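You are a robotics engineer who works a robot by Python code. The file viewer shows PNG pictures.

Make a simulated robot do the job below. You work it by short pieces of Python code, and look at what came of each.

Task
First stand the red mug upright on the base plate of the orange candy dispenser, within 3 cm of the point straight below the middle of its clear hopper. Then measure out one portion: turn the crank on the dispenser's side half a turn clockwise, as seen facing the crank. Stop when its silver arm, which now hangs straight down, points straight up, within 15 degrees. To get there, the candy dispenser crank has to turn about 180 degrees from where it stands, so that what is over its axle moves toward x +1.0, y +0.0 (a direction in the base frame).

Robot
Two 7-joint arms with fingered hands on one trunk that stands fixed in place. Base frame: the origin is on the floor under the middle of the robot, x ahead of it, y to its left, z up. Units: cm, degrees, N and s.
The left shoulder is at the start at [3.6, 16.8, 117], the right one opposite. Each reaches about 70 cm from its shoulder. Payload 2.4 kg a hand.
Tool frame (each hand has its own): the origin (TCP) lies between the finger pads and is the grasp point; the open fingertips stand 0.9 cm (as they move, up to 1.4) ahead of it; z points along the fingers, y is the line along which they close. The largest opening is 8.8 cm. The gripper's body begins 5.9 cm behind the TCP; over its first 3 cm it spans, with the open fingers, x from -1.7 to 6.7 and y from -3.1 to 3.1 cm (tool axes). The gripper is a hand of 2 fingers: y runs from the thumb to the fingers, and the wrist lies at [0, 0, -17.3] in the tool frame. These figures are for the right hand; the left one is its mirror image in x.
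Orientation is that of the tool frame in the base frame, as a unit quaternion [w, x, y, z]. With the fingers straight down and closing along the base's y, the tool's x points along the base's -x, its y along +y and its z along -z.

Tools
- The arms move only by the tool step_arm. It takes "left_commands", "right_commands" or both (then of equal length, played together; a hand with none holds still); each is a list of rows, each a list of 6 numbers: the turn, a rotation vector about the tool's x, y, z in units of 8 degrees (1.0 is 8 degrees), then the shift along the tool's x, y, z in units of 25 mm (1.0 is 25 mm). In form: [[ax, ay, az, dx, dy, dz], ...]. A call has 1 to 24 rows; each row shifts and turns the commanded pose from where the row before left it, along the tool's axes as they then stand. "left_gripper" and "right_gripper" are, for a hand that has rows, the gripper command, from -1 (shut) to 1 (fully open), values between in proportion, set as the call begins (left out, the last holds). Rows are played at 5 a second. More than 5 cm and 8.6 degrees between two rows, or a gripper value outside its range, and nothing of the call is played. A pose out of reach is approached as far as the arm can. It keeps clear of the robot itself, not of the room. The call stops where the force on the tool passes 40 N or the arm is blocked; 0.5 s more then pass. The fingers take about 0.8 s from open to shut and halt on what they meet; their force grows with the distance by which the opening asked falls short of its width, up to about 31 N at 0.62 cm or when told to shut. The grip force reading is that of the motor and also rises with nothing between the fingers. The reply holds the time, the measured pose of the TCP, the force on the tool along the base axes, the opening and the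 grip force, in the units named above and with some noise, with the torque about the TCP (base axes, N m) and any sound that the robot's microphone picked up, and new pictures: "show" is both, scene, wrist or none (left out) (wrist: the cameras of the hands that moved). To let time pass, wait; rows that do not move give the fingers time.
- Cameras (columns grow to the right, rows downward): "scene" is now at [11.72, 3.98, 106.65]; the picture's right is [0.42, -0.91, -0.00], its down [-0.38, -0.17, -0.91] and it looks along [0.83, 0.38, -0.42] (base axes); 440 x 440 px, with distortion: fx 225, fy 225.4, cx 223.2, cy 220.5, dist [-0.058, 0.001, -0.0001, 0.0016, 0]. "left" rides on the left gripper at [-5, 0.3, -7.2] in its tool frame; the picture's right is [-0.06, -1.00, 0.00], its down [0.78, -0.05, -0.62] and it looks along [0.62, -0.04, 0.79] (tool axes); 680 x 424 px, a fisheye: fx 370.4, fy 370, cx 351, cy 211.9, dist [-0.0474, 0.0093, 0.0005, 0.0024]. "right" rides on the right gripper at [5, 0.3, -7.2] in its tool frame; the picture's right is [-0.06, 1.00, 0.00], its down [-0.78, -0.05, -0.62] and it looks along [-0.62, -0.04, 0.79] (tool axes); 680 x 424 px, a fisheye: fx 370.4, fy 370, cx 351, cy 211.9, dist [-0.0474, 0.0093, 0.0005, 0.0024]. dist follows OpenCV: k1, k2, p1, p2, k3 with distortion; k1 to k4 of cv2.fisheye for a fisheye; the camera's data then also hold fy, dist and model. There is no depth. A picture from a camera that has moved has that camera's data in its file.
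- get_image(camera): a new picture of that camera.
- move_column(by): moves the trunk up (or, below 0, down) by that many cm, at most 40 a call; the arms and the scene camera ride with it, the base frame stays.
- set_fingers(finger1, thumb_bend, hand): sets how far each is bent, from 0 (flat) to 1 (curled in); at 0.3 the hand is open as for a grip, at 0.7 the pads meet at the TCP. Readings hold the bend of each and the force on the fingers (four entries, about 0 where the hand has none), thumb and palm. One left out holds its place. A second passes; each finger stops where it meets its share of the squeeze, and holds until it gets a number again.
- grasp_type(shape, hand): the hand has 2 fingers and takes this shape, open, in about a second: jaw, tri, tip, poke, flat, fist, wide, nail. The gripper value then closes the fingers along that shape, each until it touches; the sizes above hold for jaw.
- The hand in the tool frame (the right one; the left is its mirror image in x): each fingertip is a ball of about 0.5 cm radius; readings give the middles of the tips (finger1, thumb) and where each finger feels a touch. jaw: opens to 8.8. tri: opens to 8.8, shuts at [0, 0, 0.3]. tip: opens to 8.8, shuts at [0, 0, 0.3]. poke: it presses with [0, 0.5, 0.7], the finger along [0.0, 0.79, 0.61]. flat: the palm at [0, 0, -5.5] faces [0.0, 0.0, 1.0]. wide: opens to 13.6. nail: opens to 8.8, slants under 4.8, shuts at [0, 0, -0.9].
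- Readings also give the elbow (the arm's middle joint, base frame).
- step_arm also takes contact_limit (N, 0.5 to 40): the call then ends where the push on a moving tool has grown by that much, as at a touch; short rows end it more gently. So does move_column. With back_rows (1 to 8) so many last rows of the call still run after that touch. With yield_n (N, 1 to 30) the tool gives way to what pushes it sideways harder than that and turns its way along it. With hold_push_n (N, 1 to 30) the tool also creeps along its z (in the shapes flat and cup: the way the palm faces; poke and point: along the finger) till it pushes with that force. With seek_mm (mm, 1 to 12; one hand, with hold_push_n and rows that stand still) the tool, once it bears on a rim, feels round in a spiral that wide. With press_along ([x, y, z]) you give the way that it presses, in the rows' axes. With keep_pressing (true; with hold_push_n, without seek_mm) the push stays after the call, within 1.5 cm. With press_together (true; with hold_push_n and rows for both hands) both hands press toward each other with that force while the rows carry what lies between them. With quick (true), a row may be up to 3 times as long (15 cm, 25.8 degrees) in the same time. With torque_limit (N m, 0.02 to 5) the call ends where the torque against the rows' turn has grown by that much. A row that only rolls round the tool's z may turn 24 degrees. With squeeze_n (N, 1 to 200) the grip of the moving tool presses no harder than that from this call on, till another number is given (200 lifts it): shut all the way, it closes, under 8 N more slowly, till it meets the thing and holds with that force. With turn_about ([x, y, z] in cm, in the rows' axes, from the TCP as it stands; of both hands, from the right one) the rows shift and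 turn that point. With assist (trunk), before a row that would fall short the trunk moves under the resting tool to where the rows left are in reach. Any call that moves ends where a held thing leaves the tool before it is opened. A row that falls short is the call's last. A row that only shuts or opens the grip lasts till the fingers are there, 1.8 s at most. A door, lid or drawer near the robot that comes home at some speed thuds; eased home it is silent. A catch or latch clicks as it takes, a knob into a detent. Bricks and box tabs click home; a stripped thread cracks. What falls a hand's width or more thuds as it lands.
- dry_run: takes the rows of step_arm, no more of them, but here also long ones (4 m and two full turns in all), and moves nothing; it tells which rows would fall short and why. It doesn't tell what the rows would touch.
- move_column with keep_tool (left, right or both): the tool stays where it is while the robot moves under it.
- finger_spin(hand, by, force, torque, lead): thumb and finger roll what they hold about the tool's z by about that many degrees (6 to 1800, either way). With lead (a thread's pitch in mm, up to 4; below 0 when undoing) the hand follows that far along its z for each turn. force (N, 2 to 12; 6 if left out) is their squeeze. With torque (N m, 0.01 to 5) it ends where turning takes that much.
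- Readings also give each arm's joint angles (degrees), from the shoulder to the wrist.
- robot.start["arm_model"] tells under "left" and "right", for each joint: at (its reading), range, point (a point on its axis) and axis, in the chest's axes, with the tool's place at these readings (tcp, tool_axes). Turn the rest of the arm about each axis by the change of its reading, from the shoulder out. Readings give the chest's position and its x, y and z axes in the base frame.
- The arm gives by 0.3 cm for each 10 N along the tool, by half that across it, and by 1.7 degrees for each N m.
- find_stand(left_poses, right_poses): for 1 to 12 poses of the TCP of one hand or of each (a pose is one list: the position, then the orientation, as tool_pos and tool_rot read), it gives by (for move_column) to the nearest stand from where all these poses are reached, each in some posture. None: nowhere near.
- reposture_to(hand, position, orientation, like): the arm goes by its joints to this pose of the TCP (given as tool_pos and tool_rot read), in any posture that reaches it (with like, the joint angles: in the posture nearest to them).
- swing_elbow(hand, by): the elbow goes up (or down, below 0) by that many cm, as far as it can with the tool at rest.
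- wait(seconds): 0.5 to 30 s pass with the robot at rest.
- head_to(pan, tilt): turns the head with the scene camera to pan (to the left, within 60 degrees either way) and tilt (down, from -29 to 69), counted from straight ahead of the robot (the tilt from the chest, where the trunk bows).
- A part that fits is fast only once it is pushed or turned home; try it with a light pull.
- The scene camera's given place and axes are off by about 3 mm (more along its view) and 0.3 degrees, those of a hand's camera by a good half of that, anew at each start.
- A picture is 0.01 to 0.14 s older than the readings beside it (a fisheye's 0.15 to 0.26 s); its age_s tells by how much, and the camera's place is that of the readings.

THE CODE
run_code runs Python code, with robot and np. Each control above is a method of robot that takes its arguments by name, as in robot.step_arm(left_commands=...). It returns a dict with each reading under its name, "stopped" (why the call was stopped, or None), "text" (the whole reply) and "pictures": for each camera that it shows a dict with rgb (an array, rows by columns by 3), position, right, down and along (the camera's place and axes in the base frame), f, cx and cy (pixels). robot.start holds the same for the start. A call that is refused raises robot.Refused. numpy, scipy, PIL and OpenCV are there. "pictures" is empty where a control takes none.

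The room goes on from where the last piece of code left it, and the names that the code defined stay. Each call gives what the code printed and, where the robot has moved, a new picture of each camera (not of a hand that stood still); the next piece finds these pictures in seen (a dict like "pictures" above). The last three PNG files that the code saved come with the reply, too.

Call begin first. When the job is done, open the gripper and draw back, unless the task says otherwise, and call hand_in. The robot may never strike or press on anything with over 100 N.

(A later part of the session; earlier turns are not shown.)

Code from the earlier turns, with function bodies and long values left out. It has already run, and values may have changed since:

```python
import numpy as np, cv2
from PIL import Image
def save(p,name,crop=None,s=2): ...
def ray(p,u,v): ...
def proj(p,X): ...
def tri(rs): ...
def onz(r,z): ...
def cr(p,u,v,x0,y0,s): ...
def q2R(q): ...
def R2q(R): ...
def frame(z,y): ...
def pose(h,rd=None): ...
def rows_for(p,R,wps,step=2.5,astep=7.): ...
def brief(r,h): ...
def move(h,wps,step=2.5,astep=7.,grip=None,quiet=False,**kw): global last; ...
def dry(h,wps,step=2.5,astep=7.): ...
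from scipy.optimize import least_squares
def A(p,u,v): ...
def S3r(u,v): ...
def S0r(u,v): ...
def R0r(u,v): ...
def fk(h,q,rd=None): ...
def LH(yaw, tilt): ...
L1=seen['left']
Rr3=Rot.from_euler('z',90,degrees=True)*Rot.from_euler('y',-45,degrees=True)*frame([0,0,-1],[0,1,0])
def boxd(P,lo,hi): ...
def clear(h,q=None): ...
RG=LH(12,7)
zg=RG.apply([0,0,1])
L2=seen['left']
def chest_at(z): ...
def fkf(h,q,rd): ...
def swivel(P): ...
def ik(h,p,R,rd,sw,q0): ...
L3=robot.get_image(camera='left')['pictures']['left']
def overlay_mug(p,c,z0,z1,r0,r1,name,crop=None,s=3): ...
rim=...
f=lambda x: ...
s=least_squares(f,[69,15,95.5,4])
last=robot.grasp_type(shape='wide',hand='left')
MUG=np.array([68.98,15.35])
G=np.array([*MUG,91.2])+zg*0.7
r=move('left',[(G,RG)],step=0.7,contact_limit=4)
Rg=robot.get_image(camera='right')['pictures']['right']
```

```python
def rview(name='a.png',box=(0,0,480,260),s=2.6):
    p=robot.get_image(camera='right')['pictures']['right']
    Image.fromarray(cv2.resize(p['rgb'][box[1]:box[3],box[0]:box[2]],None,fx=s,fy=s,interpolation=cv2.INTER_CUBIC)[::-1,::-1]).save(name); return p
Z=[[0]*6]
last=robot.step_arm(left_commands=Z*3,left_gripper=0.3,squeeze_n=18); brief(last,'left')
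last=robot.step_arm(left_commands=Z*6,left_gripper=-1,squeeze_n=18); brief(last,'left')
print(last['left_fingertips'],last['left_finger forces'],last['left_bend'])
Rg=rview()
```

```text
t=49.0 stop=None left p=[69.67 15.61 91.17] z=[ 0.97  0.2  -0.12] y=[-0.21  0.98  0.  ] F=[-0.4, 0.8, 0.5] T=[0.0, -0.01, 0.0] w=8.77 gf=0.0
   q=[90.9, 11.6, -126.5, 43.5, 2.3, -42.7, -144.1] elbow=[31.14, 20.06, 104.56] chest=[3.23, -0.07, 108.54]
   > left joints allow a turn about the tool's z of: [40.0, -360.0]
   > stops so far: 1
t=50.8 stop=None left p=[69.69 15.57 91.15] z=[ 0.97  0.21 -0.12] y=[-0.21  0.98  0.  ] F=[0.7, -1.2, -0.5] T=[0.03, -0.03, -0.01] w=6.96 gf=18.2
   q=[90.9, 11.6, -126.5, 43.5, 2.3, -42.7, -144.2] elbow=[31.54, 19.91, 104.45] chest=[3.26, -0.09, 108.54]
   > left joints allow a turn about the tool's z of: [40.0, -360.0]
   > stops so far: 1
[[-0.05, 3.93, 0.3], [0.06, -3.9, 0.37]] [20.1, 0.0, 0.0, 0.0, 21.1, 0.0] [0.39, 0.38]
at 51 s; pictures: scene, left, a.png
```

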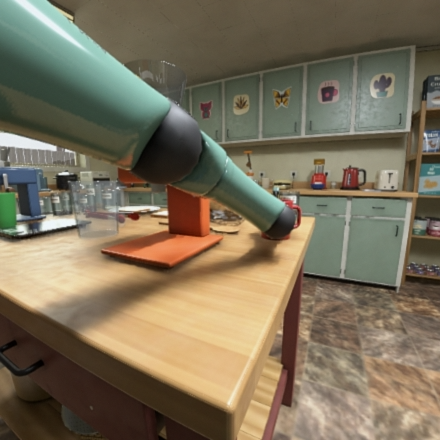

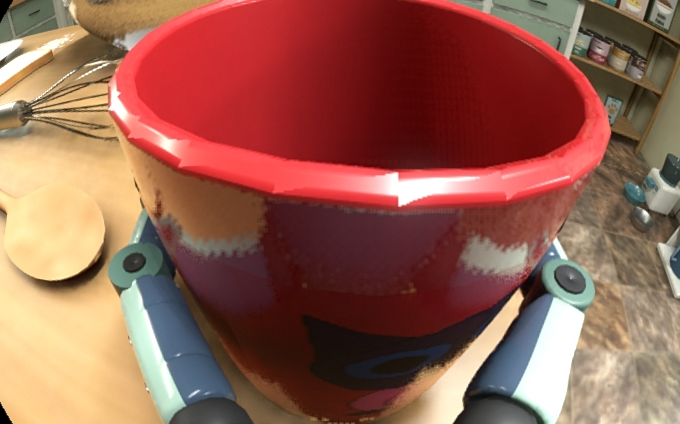

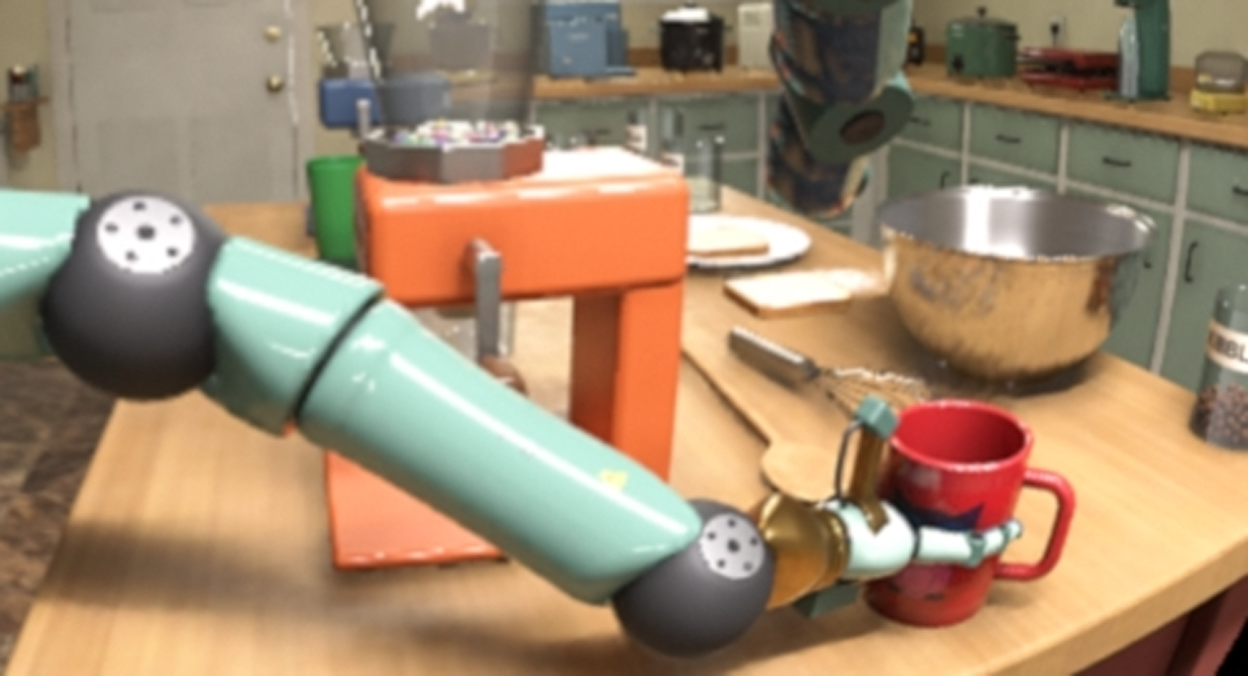

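```python
r=move('left',[(G+[-0.5,-0.4,2.5],RG)],step=0.7); clear('left')
last=robot.wait(seconds=0.6); print(last['left_contact_force'],last['left_wrist_torque'])
Rg=rview()
rd=last; q=np.array(last['left_joint angles'])
path=[([55,13.3,94.5],RG),([42,14,95],LH(8,7)),([37,22,95],LH(8,7)),([36.5,31.8,94.5],RG),([42,33,93.2],RG),([47.5,34.2,92.8],RG)]
for p_,R_ in path:
    o=[]
    for sw in (15,30,45):
        q1,e,P=ik('left',np.array(p_),R_,rd,sw,q); o.append(f"{np.round(q1).astype(int)} e={e:.1f} el={np.round(P[3]).astype(int)}")
    print(p_,*o,sep='\n    ')
d=dry('left',path)
```

```text
t=52.1 stop=None left p=[69.15 15.16 93.44] z=[ 0.97  0.2  -0.13] y=[-0.2   0.98 -0.01] F=[0.4, -0.2, -2.4] T=[0.08, -0.03, -0.02] w=6.94 gf=18.5
   q=[95.7, 14.6, -125.7, 52.4, 5.4, -46.3, -147.4] elbow=[31.39, 21.64, 106.35] chest=[3.18, 0.01, 108.54]
   > left joints allow a turn about the tool's z of: [30.0, -360.0]
   > stops so far: 1
   clearance {'upper-hopper': 6.0, 'fore-table': 5.3, 'fore-hopper': 5.9, 'fore-knob': 1.9, 'fore-crankarm': 5.7, 'wrist-table': 4.6} elbow [ 31.88  21.45 106.36] wrist [52.34 11.63 95.62]
[0.1, 0.1, -3.4] [0.0, -0.04, -0.01]
[55, 13.3, 94.5]
    [  95   36 -113  106   -4  -82 -158] e=0.0 el=[ 28  30 107]
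    [ 106   30 -129  106    3  -82 -146] e=0.0 el=[ 29  28 111]
    [ 115   22 -143  106    9  -80 -133] e=0.0 el=[ 30  25 115]
[42, 14, 95]
    [  96   46 -122  139  -13 -102 -157] e=0.0 el=[ 25  35 107]
    [ 110   37 -138  139   -5 -104 -143] e=0.0 el=[ 27  32 112]
    [ 120   26 -149  139    2 -105 -128] e=0.0 el=[ 28  27 116]
[37, 22, 95]
    [  92   75 -125  150  -29  -87 -163] e=0.0 el=[ 14  42 106]
    [ 118   64 -155  150  -26  -94 -150] e=0.0 el=[ 18  40 111]
    [ 126   51 -167  150  -22 -100 -136] e=0.0 el=[ 21  37 115]
[36.5, 31.8, 94.5]
    [ 101  100 -130  143  -33  -60 -161] e=0.0 el=[  2  44 106]
    [  15  100  -51  143  -35  -68 -148] e=0.0 el=[  6  44 111]
    [ 163   69 -206  143  -36  -77 -135] e=0.0 el=[ 10  42 115]
[42, 33, 93.2]
    [  13   88  -39  130  -29  -57 -158] e=0.0 el=[  7  44 106]
    [ 144   78 -177  130  -31  -65 -144] e=0.0 el=[ 11  43 111]
    [ 144   65 -184  130  -30  -72 -131] e=0.0 el=[ 14  41 115]
[47.5, 34.2, 92.8]
    [  80   80 -103  117  -26  -53 -155] e=0.0 el=[ 11  43 106]
    [ 123   72 -153  117  -27  -58 -141] e=0.0 el=[ 14  42 110]
    [ 132   61 -170  117  -26  -64 -127] e=0.0 el=[ 17  40 114]
18 rows: left hand would fall short: row 10, 11 (row 10: joint 4 at its end (1 is at the shoulder); short by 2.2 cm and 0.0 degrees; another posture of the arm reaches the last pose; with assist the robot looks for a place from which the rows are in reach)
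left fingertips at the last pose, as now bent (base frame): [[46.9, 38.1, 92.8], [48.5, 30.5, 92.7]]
at 53 s; pictures: scene, left, a.png
```

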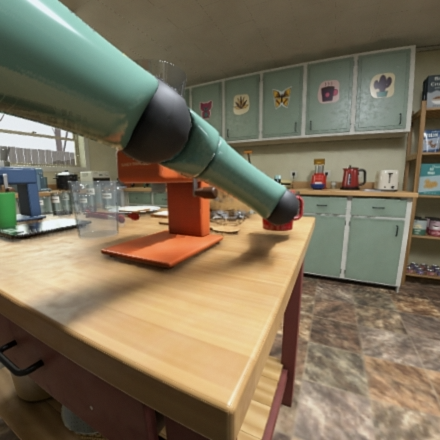

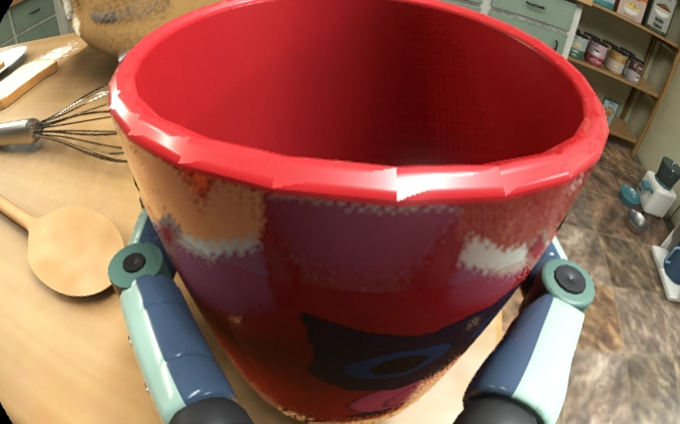

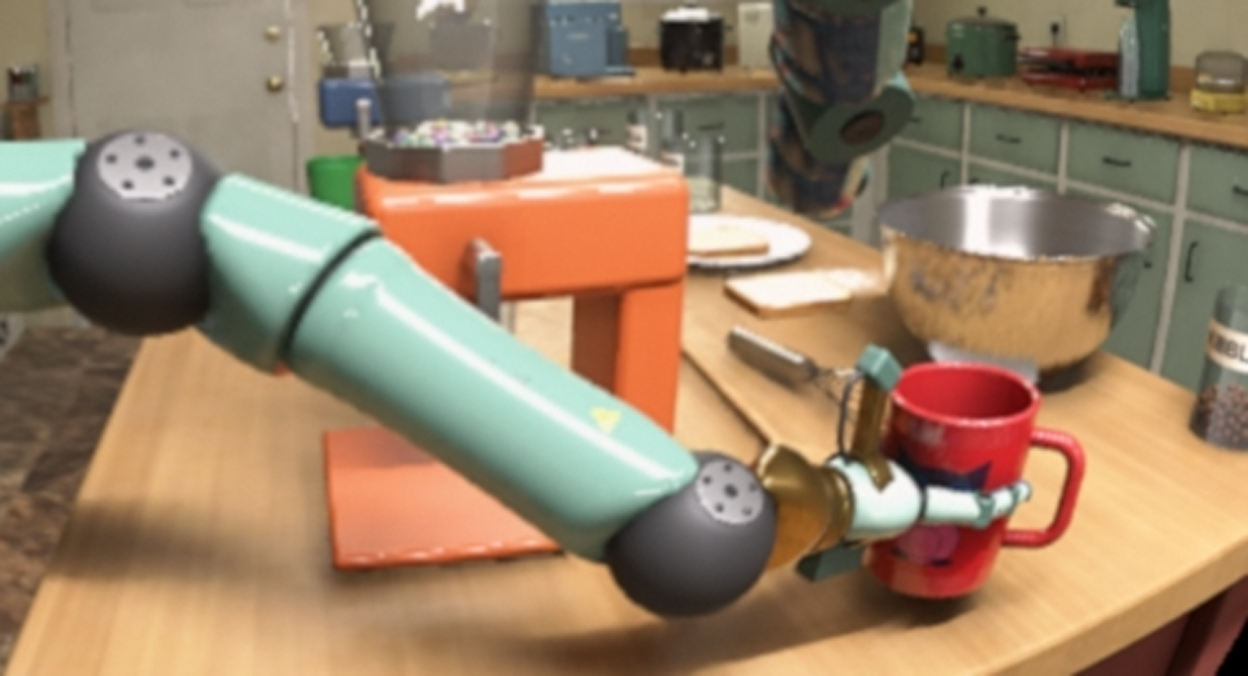

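```python
r=move('left',[([64,13.2,94],RG),([52,12.8,95],RG)],step=1.6); clear('left')
if not r['stopped']:
    last=robot.move_column(by=5,keep_tool='left'); brief(last,'left'); clear('left')
    path=[([42,14,94.5],RG),([39,22,94.2],RG),([39,31.8,94],RG),([42,33,93.2],RG),([47.5,34.2,92.8],RG)]
    d=dry('left',path)
```

```text
t=56.1 stop=None left p=[51.98 12.82 95.  ] z=[ 0.97  0.21 -0.12] y=[-0.21  0.98  0.01] F=[-0.7, 0.4, -3.0] T=[0.03, -0.01, 0.0] w=6.99 gf=17.9
   q=[106.0, 31.2, -128.7, 113.1, 1.7, -88.8, -146.1] elbow=[28.86, 28.85, 111.5] chest=[3.08, 0.02, 109.0]
   > left joints allow a turn about the tool's z of: [40.0, -360.0]
   > stops so far: 1
   clearance {} elbow [ 29.13  28.91 111.18] wrist [35.18  9.12 96.96]
t=57.6 stop=None left p=[51.94 12.82 94.96] z=[ 0.97  0.21 -0.12] y=[-0.21  0.98  0.01] F=[-0.8, 0.1, -3.0] T=[0.07, -0.01, 0.05] w=6.99 gf=18.4
   q=[98.9, 27.5, -132.0, 106.4, -1.8, -88.1, -140.9] elbow=[28.89, 27.44, 113.21] chest=[2.49, -0.03, 113.32]
   > stops so far: 1
   clearance {} elbow [ 29.37  27.44 113.14] wrist [35.15  9.13 96.96]
18 rows: every row is in reach
left fingertips at the last pose, as now bent (base frame): [[47.0, 38.2, 92.7], [48.6, 30.5, 92.7]]
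at 58 s; pictures: scene, right, left
```

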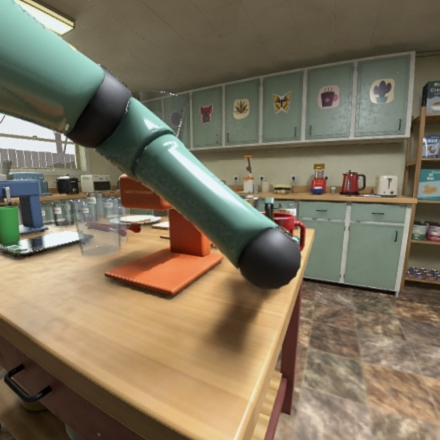

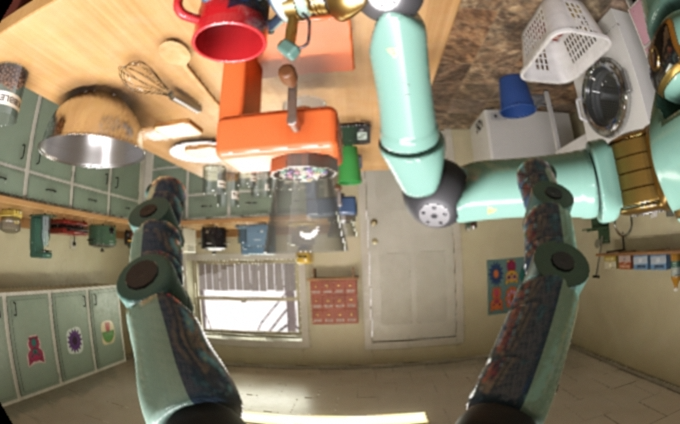

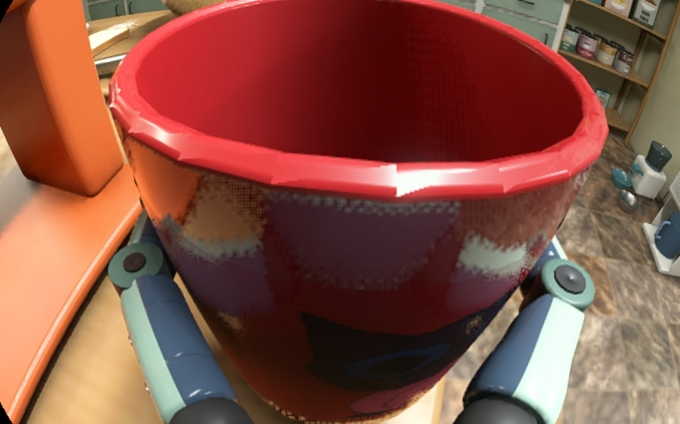

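```python
r=move('left',[([42,14,94.5],RG),([39,21,94.0],RG)],step=1.5); clear('left')
if not r['stopped'] and r['left_elbow'][2]>102:
    r=move('left',[([39,27,93.8],RG),([39,32.4,93.6],RG)],step=1.2,contact_limit=6); clear('left')
d=dry('right',[([42,-2,99],Rr3)])
if 'every row' in d['text'] and not r['stopped']:
    r=move('right',[([42,-2,99],Rr3)]); Rg=rview(box=(170,60,530,320),s=3.6)
```

```text
t=60.6 stop=None left p=[39.05 21.07 93.83] z=[ 0.97  0.21 -0.12] y=[-0.21  0.98 -0.  ] F=[0.0, -0.3, -2.3] T=[0.01, 0.01, 0.0] w=6.98 gf=18.0
   q=[83.1, 59.7, -126.8, 135.4, -30.1, -95.5, -152.7] elbow=[19.14, 38.8, 108.5] chest=[2.48, 0.1, 113.62]
   > left joints allow a turn about the tool's z of: [30.0, -360.0]
   > stops so far: 1
   clearance {'fore-table': 5.7, 'wrist-table': 5.0} elbow [ 19.21  38.98 108.49] wrist [22.26 17.43 95.95]
t=66.3 stop=None left p=[39.15 32.42 93.88] z=[ 0.97  0.2  -0.12] y=[-0.2   0.98 -0.  ] F=[-0.2, -0.5, -3.1] T=[0.01, -0.01, 0.01] w=6.92 gf=18.2
   q=[86.4, 85.1, -127.1, 128.5, -40.8, -65.8, -146.4] elbow=[8.21, 43.48, 111.2] chest=[2.41, 0.11, 113.26]
   > left joints allow a turn about the tool's z of: [20.0, -320.0]
   > stops so far: 1
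   clearance {'fore-table': 5.6, 'wrist-table': 5.0} elbow [  8.57  43.69 110.84] wrist [22.32 28.91 95.91]
9 rows: every row is in reach
right fingertips at the last pose, as now bent (base frame): [[37.0, -1.8, 98.7], [46.9, -1.9, 98.8]]
t=69.3 stop=None right p=[41.96 -1.98 98.99] z=[ 0.    0.7  -0.71] y=[-1.  0.  0.] F=[0.5, 0.4, -0.2] T=[0.0, -0.01, 0.02] w=8.82 gf=0.1
   q=[55.1, 29.0, -37.5, 100.3, 86.0, -86.1, -126.8] elbow=[24.37, -28.41, 99.67] chest=[2.32, 0.15, 113.71]
   > right joints allow a turn about the tool's z of: [300.0, -40.0]
   > stops so far: 1
at 69 s; pictures: scene, right, left, a.png
```

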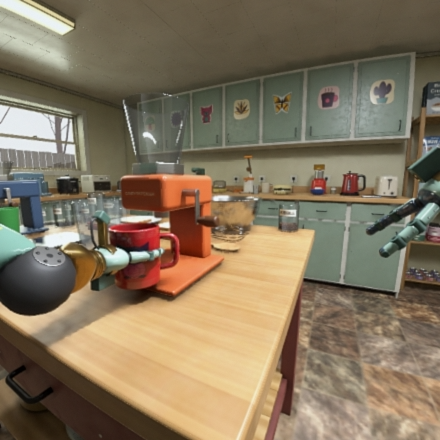

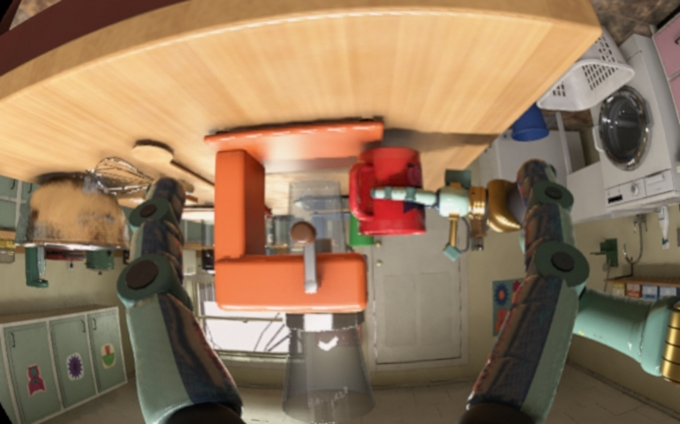

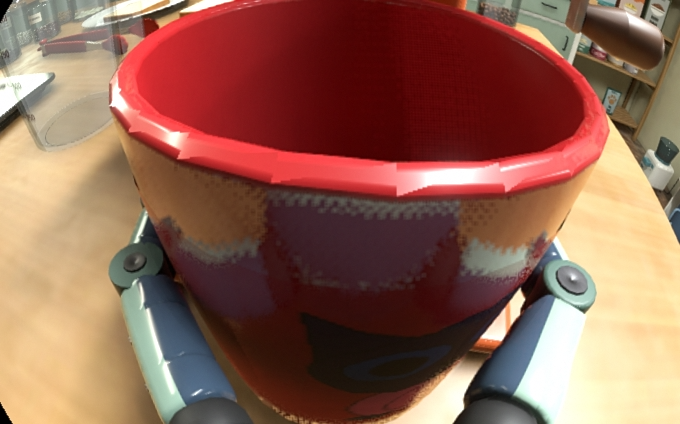

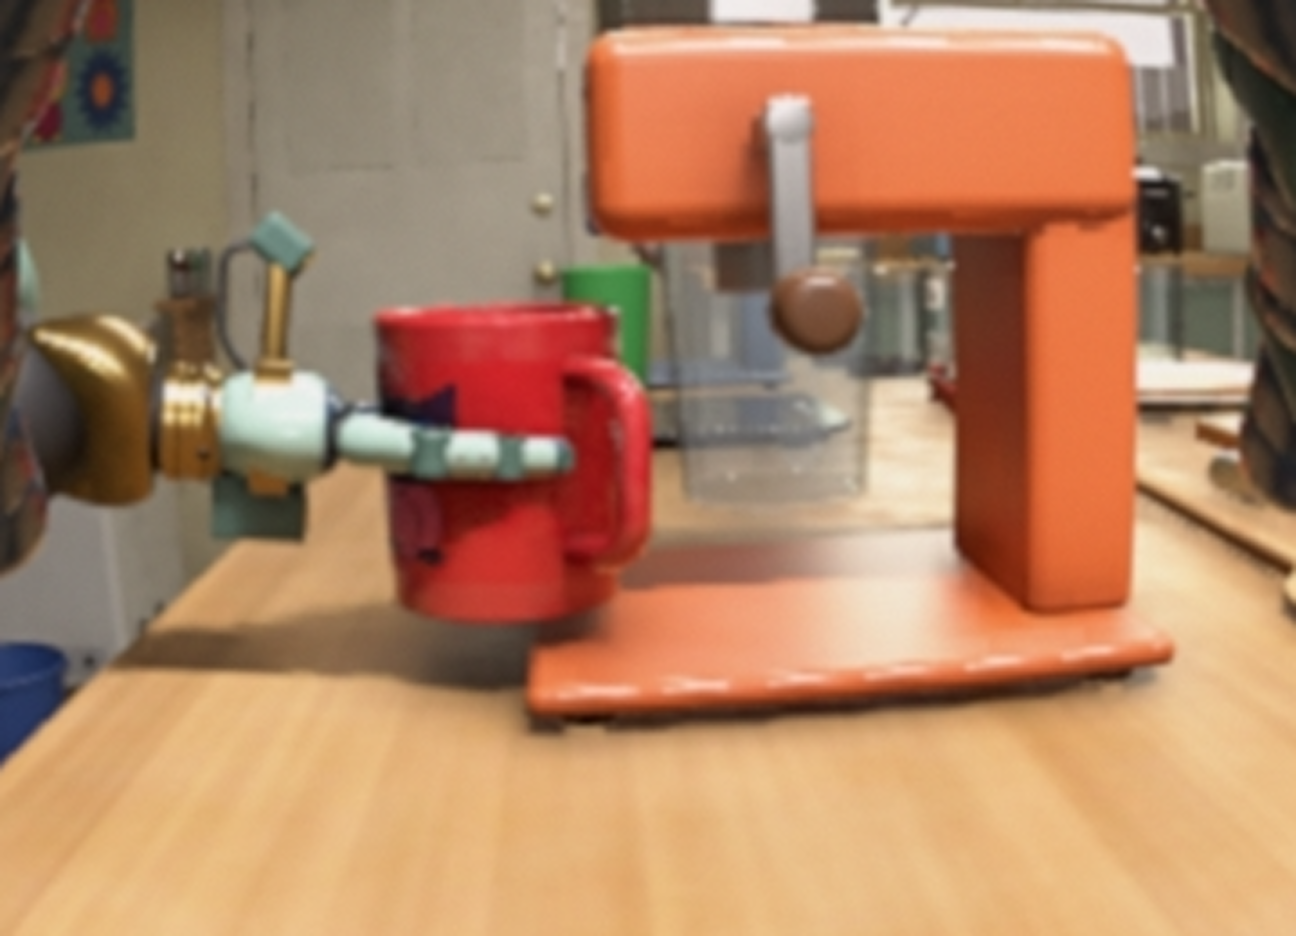

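```python
def fl(p,u,v,box,s): # ray for a point in a flipped, enlarged crop
    W=(box[2]-box[0])*s; H=(box[3]-box[1])*s
    return cr(p,W-1-u,H-1-v,box[0],box[1],s)
def ony(r,y):
    o,d=r; return o+d*(y-o[1])/d[1]
B=(170,60,530,320)
for n,u,v,y in [('spoutL',714,290,34),('spout top',714,243,34),('mug top L',376,312,32.2),('mug top R',614,310,32.2),('mug bot L',399,603,32.2),('mug bot R',619,590,32.2),('mug bot front',500,624,28.4),('cam top',277,210,31),('cam front',316,248,31),('head front bottom',600,237,34),('head front',587,150,34),('plate FR',532,688,25.7),('plate FL',532,648,30),('knob',819,310,21.6),('axle',789,118,25.5),('column',957,550,38.5)]:
    print(n,ony(fl(Rg,u,v,B,3.6),y))
r=move('left',[([40,32.6,93.0],RG),([44.5,33.6,92.9],RG)],step=0.8,contact_limit=3); clear('left')
Rg=rview(box=B,s=3.6)
```

```text
spoutL [46.11 34.   98.2 ]
spout top [46.17 34.   99.78]
mug top L [35.01 32.2  98.12]
mug top R [42.68 32.2  97.79]
mug bot L [35.06 32.2  88.4 ]
mug bot R [42.42 32.2  88.53]
mug bot front [38.68 28.4  88.7 ]
cam top [ 32.16  31.   101.59]
cam front [ 33.37  31.   100.31]
head front bottom [ 42.37  34.   100.14]
head front [ 42.07  34.   103.07]
plate FR [39.66 25.7  87.54]
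plate FL [39.53 30.   87.36]
knob [47.39 21.6  98.26]
axle [ 47.48  25.5  103.27]
column [55.82 38.5  87.46]
t=72.0 stop=None left p=[44.46 33.63 92.83] z=[ 0.97  0.21 -0.12] y=[-0.21  0.98  0.  ] F=[0.2, 0.7, -3.0] T=[0.03, -0.01, 0.04] w=6.92 gf=18.2
   q=[83.8, 76.6, -121.2, 115.6, -36.5, -61.3, -143.3] elbow=[12.33, 42.72, 110.22] chest=[2.41, -0.01, 113.51]
   > left joints allow a turn about the tool's z of: [30.0, -320.0]
   > stops so far: 1
   clearance {'fore-table': 4.6, 'wrist-table': 3.9, 'wrist-plate': 5.2} elbow [ 12.48  42.8  110.29] wrist [27.66 30.02 94.9 ]
at 72 s; pictures: scene, left, a.png
```

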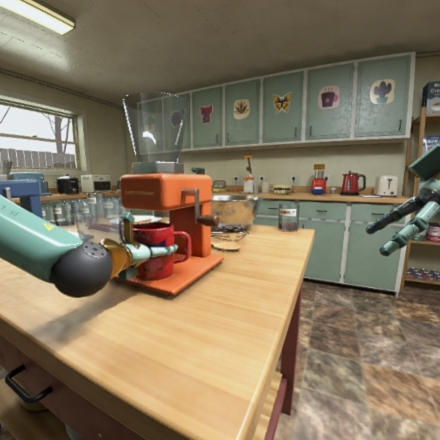

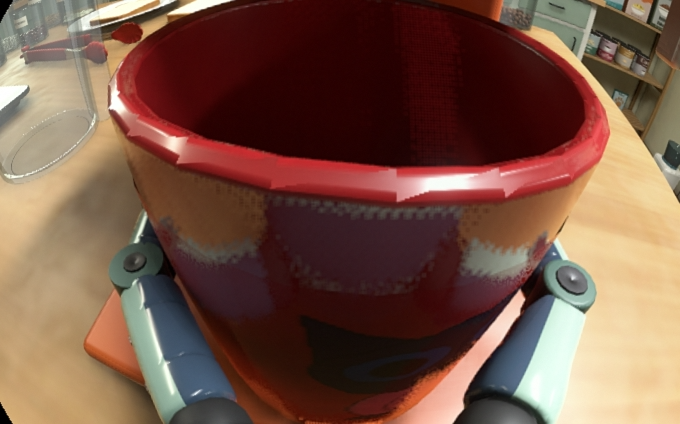

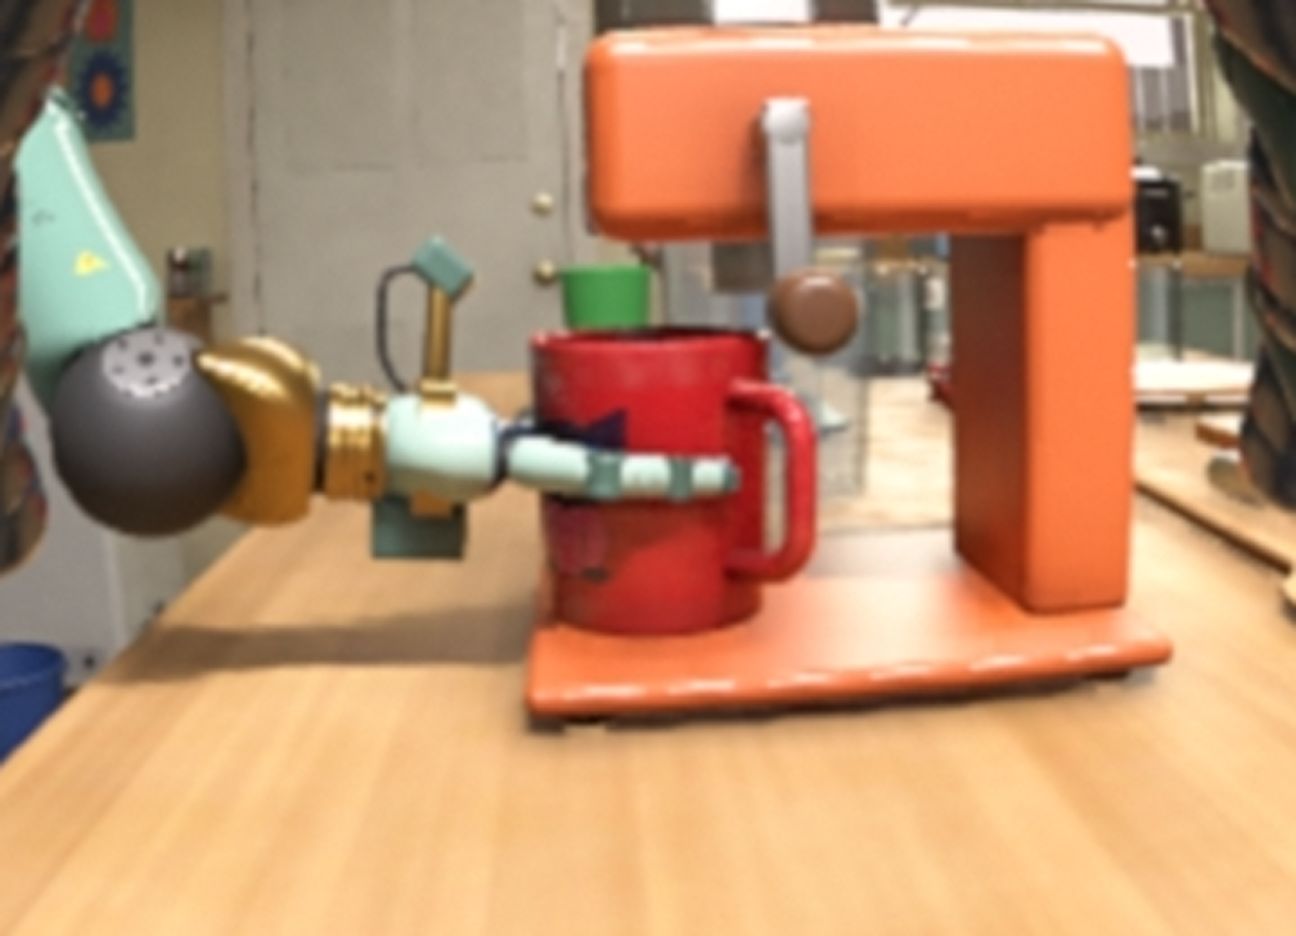

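```python
r=move('left',[([47.75,34.25,92.85],RG)],step=0.6,contact_limit=3); clear('left')
Rg=rview('b.png',box=B,s=3.6)
if not r['stopped']:
    p,R=pose('left')
    r=move('left',[(p+[0,0,-1.0],None)],step=0.1,contact_limit=3.5)
    last=robot.wait(seconds=0.6); print(last['left_contact_force'],last['left_wrist_torque'],last['left_tool_pos'])
    Rg=rview('a.png',box=B,s=3.6)
```

```text
t=73.8 stop=None left p=[47.66 34.11 92.74] z=[ 0.97  0.21 -0.12] y=[-0.21  0.98  0.  ] F=[-0.4, 0.4, -2.1] T=[0.01, -0.02, 0.01] w=6.92 gf=18.1
   q=[84.3, 72.4, -119.2, 108.1, -34.3, -57.4, -141.9] elbow=[14.22, 41.84, 110.11] chest=[2.41, -0.01, 113.51]
   > left joints allow a turn about the tool's z of: [40.0, -330.0]
   > stops so far: 1
   clearance {'fore-table': 4.5, 'wrist-table': 3.8, 'wrist-plate': 3.4, 'wrist-head': 4.0} elbow [ 14.4   41.88 109.92] wrist [30.85 30.49 94.75]
t=75.1 stop=stopped in row 4 (left hand): the force on the tool changed by as much as was asked; the commanded pose now lies on the row's line, as far along as the tool got left p=[47.69 34.23 92.65] z=[ 0.97  0.21 -0.12] y=[-0.21  0.98  0.  ] F=[0.3, 0.3, -2.7] T=[0.01, -0.03, 0.02] w=6.89 gf=18.1
   q=[84.2, 72.3, -119.1, 107.9, -34.2, -57.2, -141.9] elbow=[13.95, 41.88, 110.03] chest=[2.41, -0.03, 113.51]
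   > left joints allow a turn about the tool's z of: [40.0, -330.0]
   > stops so far: 1
   > stopped in row 4 (left hand): the force on the tool changed by as much as was asked; the commanded pose now lies on the row's line, as far along as the tool got
[-0.3, -0.4, -2.6] [0.01, -0.03, 0.01] [47.69, 34.24, 92.66]
at 76 s; pictures: scene, left, b.png, a.png
```

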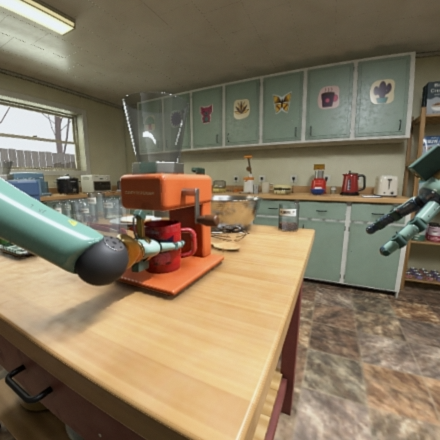

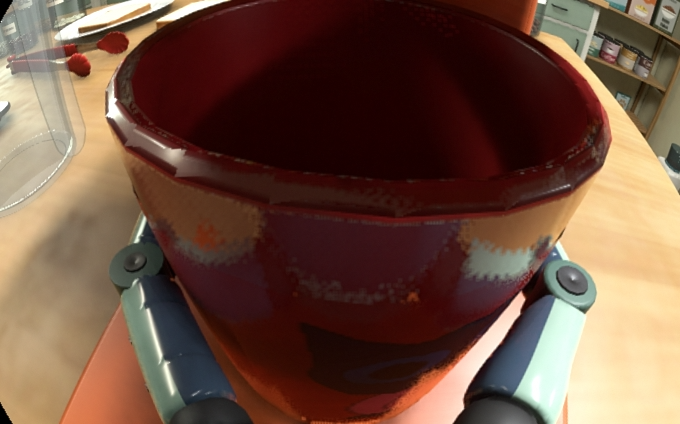

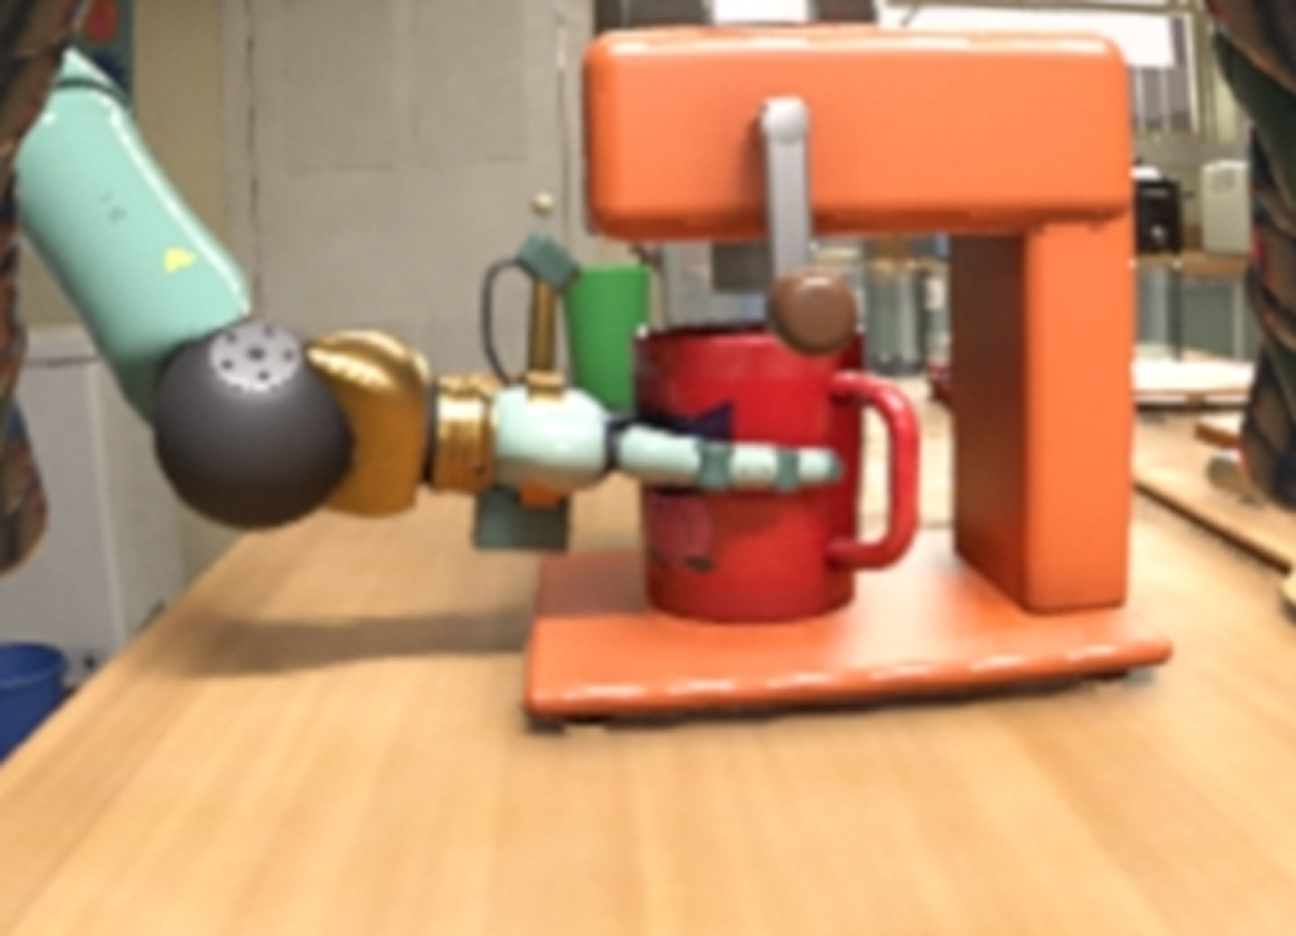

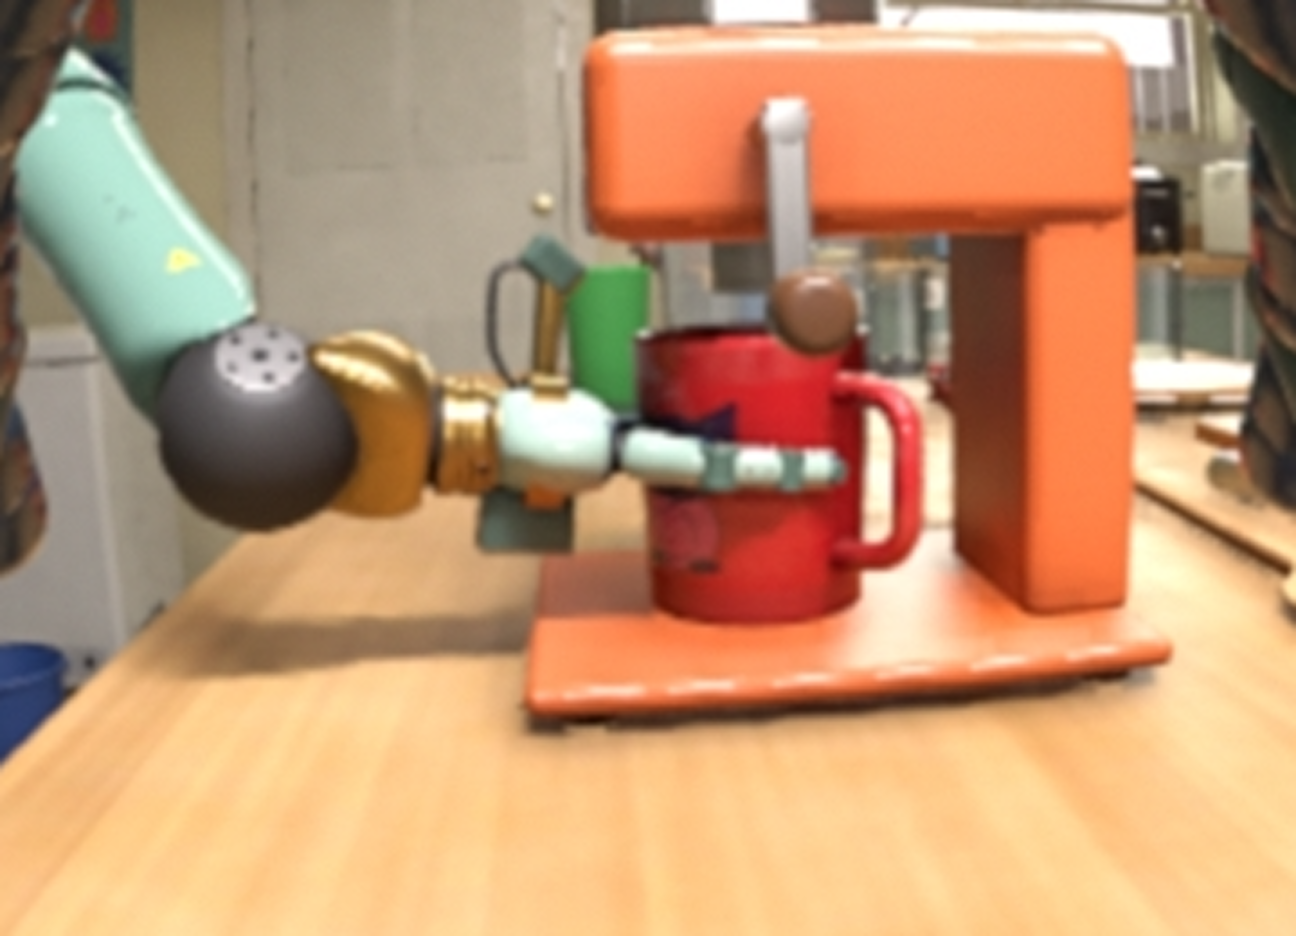

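```python
for i in range(3):
    p,R=pose('left')
    last=robot.step_arm(left_commands=[[0,0,0,*map(float,R.inv().apply([0,0,-0.06])/2.5)]]+Z*3)
    print(last['left_tool_pos'],last['left_contact_force'])
    if last['left_contact_force'][2]>-0.5: break
if last['left_contact_force'][2]>-1.5:
    last=robot.step_arm(left_commands=Z*4,left_gripper=0.2); brief(last,'left')
    last=robot.step_arm(left_commands=Z*4,left_gripper=0.55); brief(last,'left')
Rg=rview('a.png',box=B,s=3.6)
```

```text
[47.74, 34.21, 92.64] [0.0, 0.6, 0.4]
t=78.1 stop=None left p=[47.73 34.25 92.6 ] z=[ 0.97  0.2  -0.13] y=[-0.21  0.98  0.  ] F=[0.1, -0.2, -0.6] T=[-0.03, -0.01, -0.01] w=8.06 gf=0.1
   q=[84.1, 72.4, -119.1, 107.6, -34.4, -56.6, -141.6] elbow=[13.92, 41.76, 110.03] chest=[2.39, -0.03, 113.51]
   > left joints allow a turn about the tool's z of: [40.0, -330.0]
   > stops so far: 1
t=79.7 stop=None left p=[47.73 34.25 92.6 ] z=[ 0.97  0.2  -0.13] y=[-0.21  0.98  0.  ] F=[0.0, 0.8, -0.1] T=[0.0, 0.02, 0.03] w=10.64 gf=0.1
   q=[84.1, 72.4, -119.1, 107.6, -34.4, -56.6, -141.6] elbow=[13.92, 41.76, 110.03] chest=[2.39, -0.03, 113.51]
   > left joints allow a turn about the tool's z of: [40.0, -330.0]
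   > stops so far: 1
at 80 s; pictures: scene, left, a.png
```

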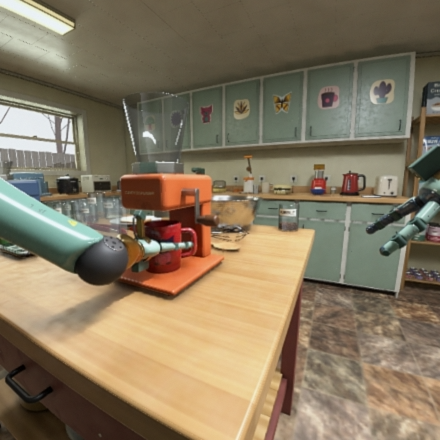

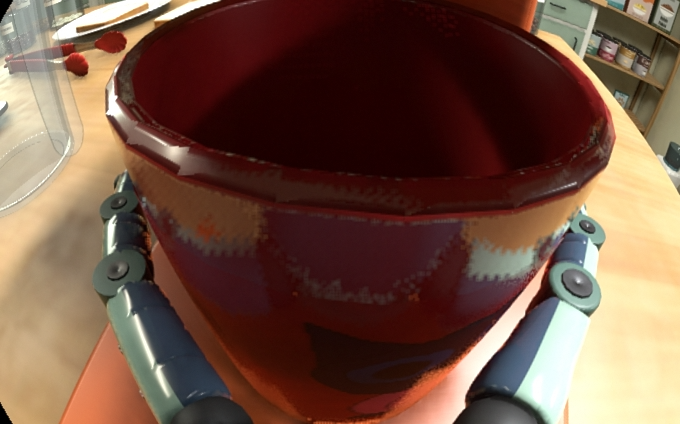

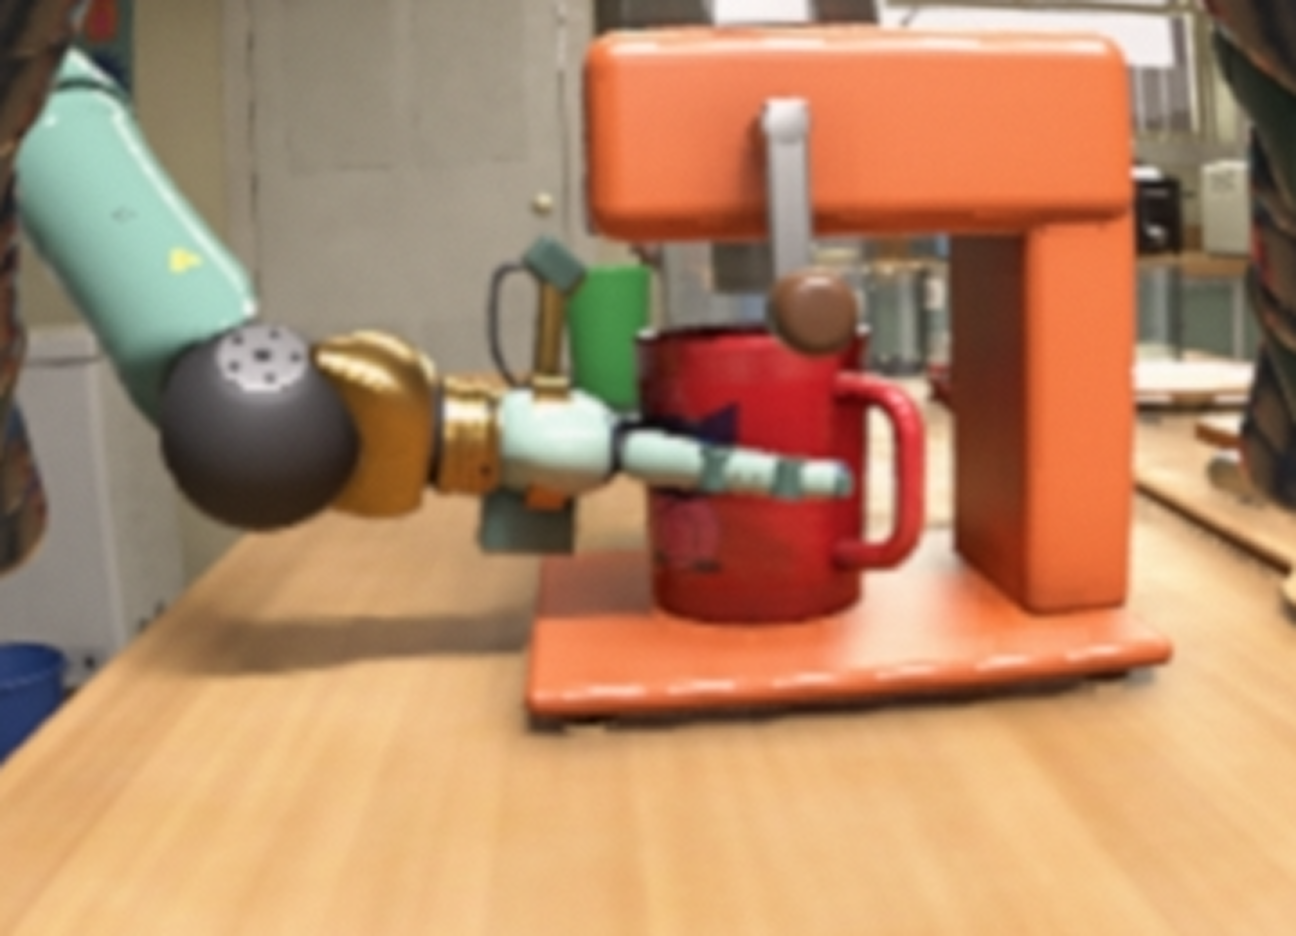

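```python
p,R=pose('left')
r=move('left',[(p-zg*9,RG)],step=1.0,contact_limit=4); clear('left')
if not r['stopped']:
    d=dry('left',[([35,33.5,98],LH(0,-8))])
    if 'every row' in d['text']:
        r=move('left',[([35,33.5,98],LH(0,-8))],step=1.2,astep=4); clear('left')
L4=robot.get_image(camera='left')['pictures']['left']; save(L4,'a.png',None,2)
```

```text
t=83.7 stop=None left p=[38.9  32.41 93.64] z=[ 0.97  0.2  -0.12] y=[-0.2   0.98  0.  ] F=[0.1, 0.1, -0.5] T=[0.0, 0.02, 0.01] w=10.64 gf=0.0
   q=[79.9, 85.4, -120.7, 128.4, -41.0, -65.4, -146.9] elbow=[7.85, 43.52, 110.8] chest=[2.4, 0.13, 113.46]
   > left joints allow a turn about the tool's z of: [20.0, -320.0]
   > stops so far: 1
   clearance {'fore-table': 5.5, 'wrist-table': 4.8} elbow [  8.22  43.68 110.58] wrist [22.08 28.91 95.73]
3 rows: every row is in reach
left fingertips at the last pose, as now bent (base frame): [[34.8, 39.2, 98.0], [34.8, 27.6, 98.0]]
t=85.2 stop=None left p=[35.01 33.39 98.11] z=[0.99 0.01 0.14] y=[-0.01  1.   -0.01] F=[0.0, -0.7, -1.3] T=[0.02, -0.01, 0.01] w=10.64 gf=0.0
   q=[76.7, 98.0, -121.6, 128.3, -74.4, -60.8, -126.7] elbow=[2.23, 43.99, 112.48] chest=[2.37, 0.14, 113.46]
   > left joints allow a turn about the tool's z of: [40.0, -300.0]
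   > stops so far: 1
   clearance {'wrist-table': 6.0} elbow [  2.44  43.92 112.32] wrist [17.88 33.26 95.63]
at 85 s; pictures: scene, left, a.png
```

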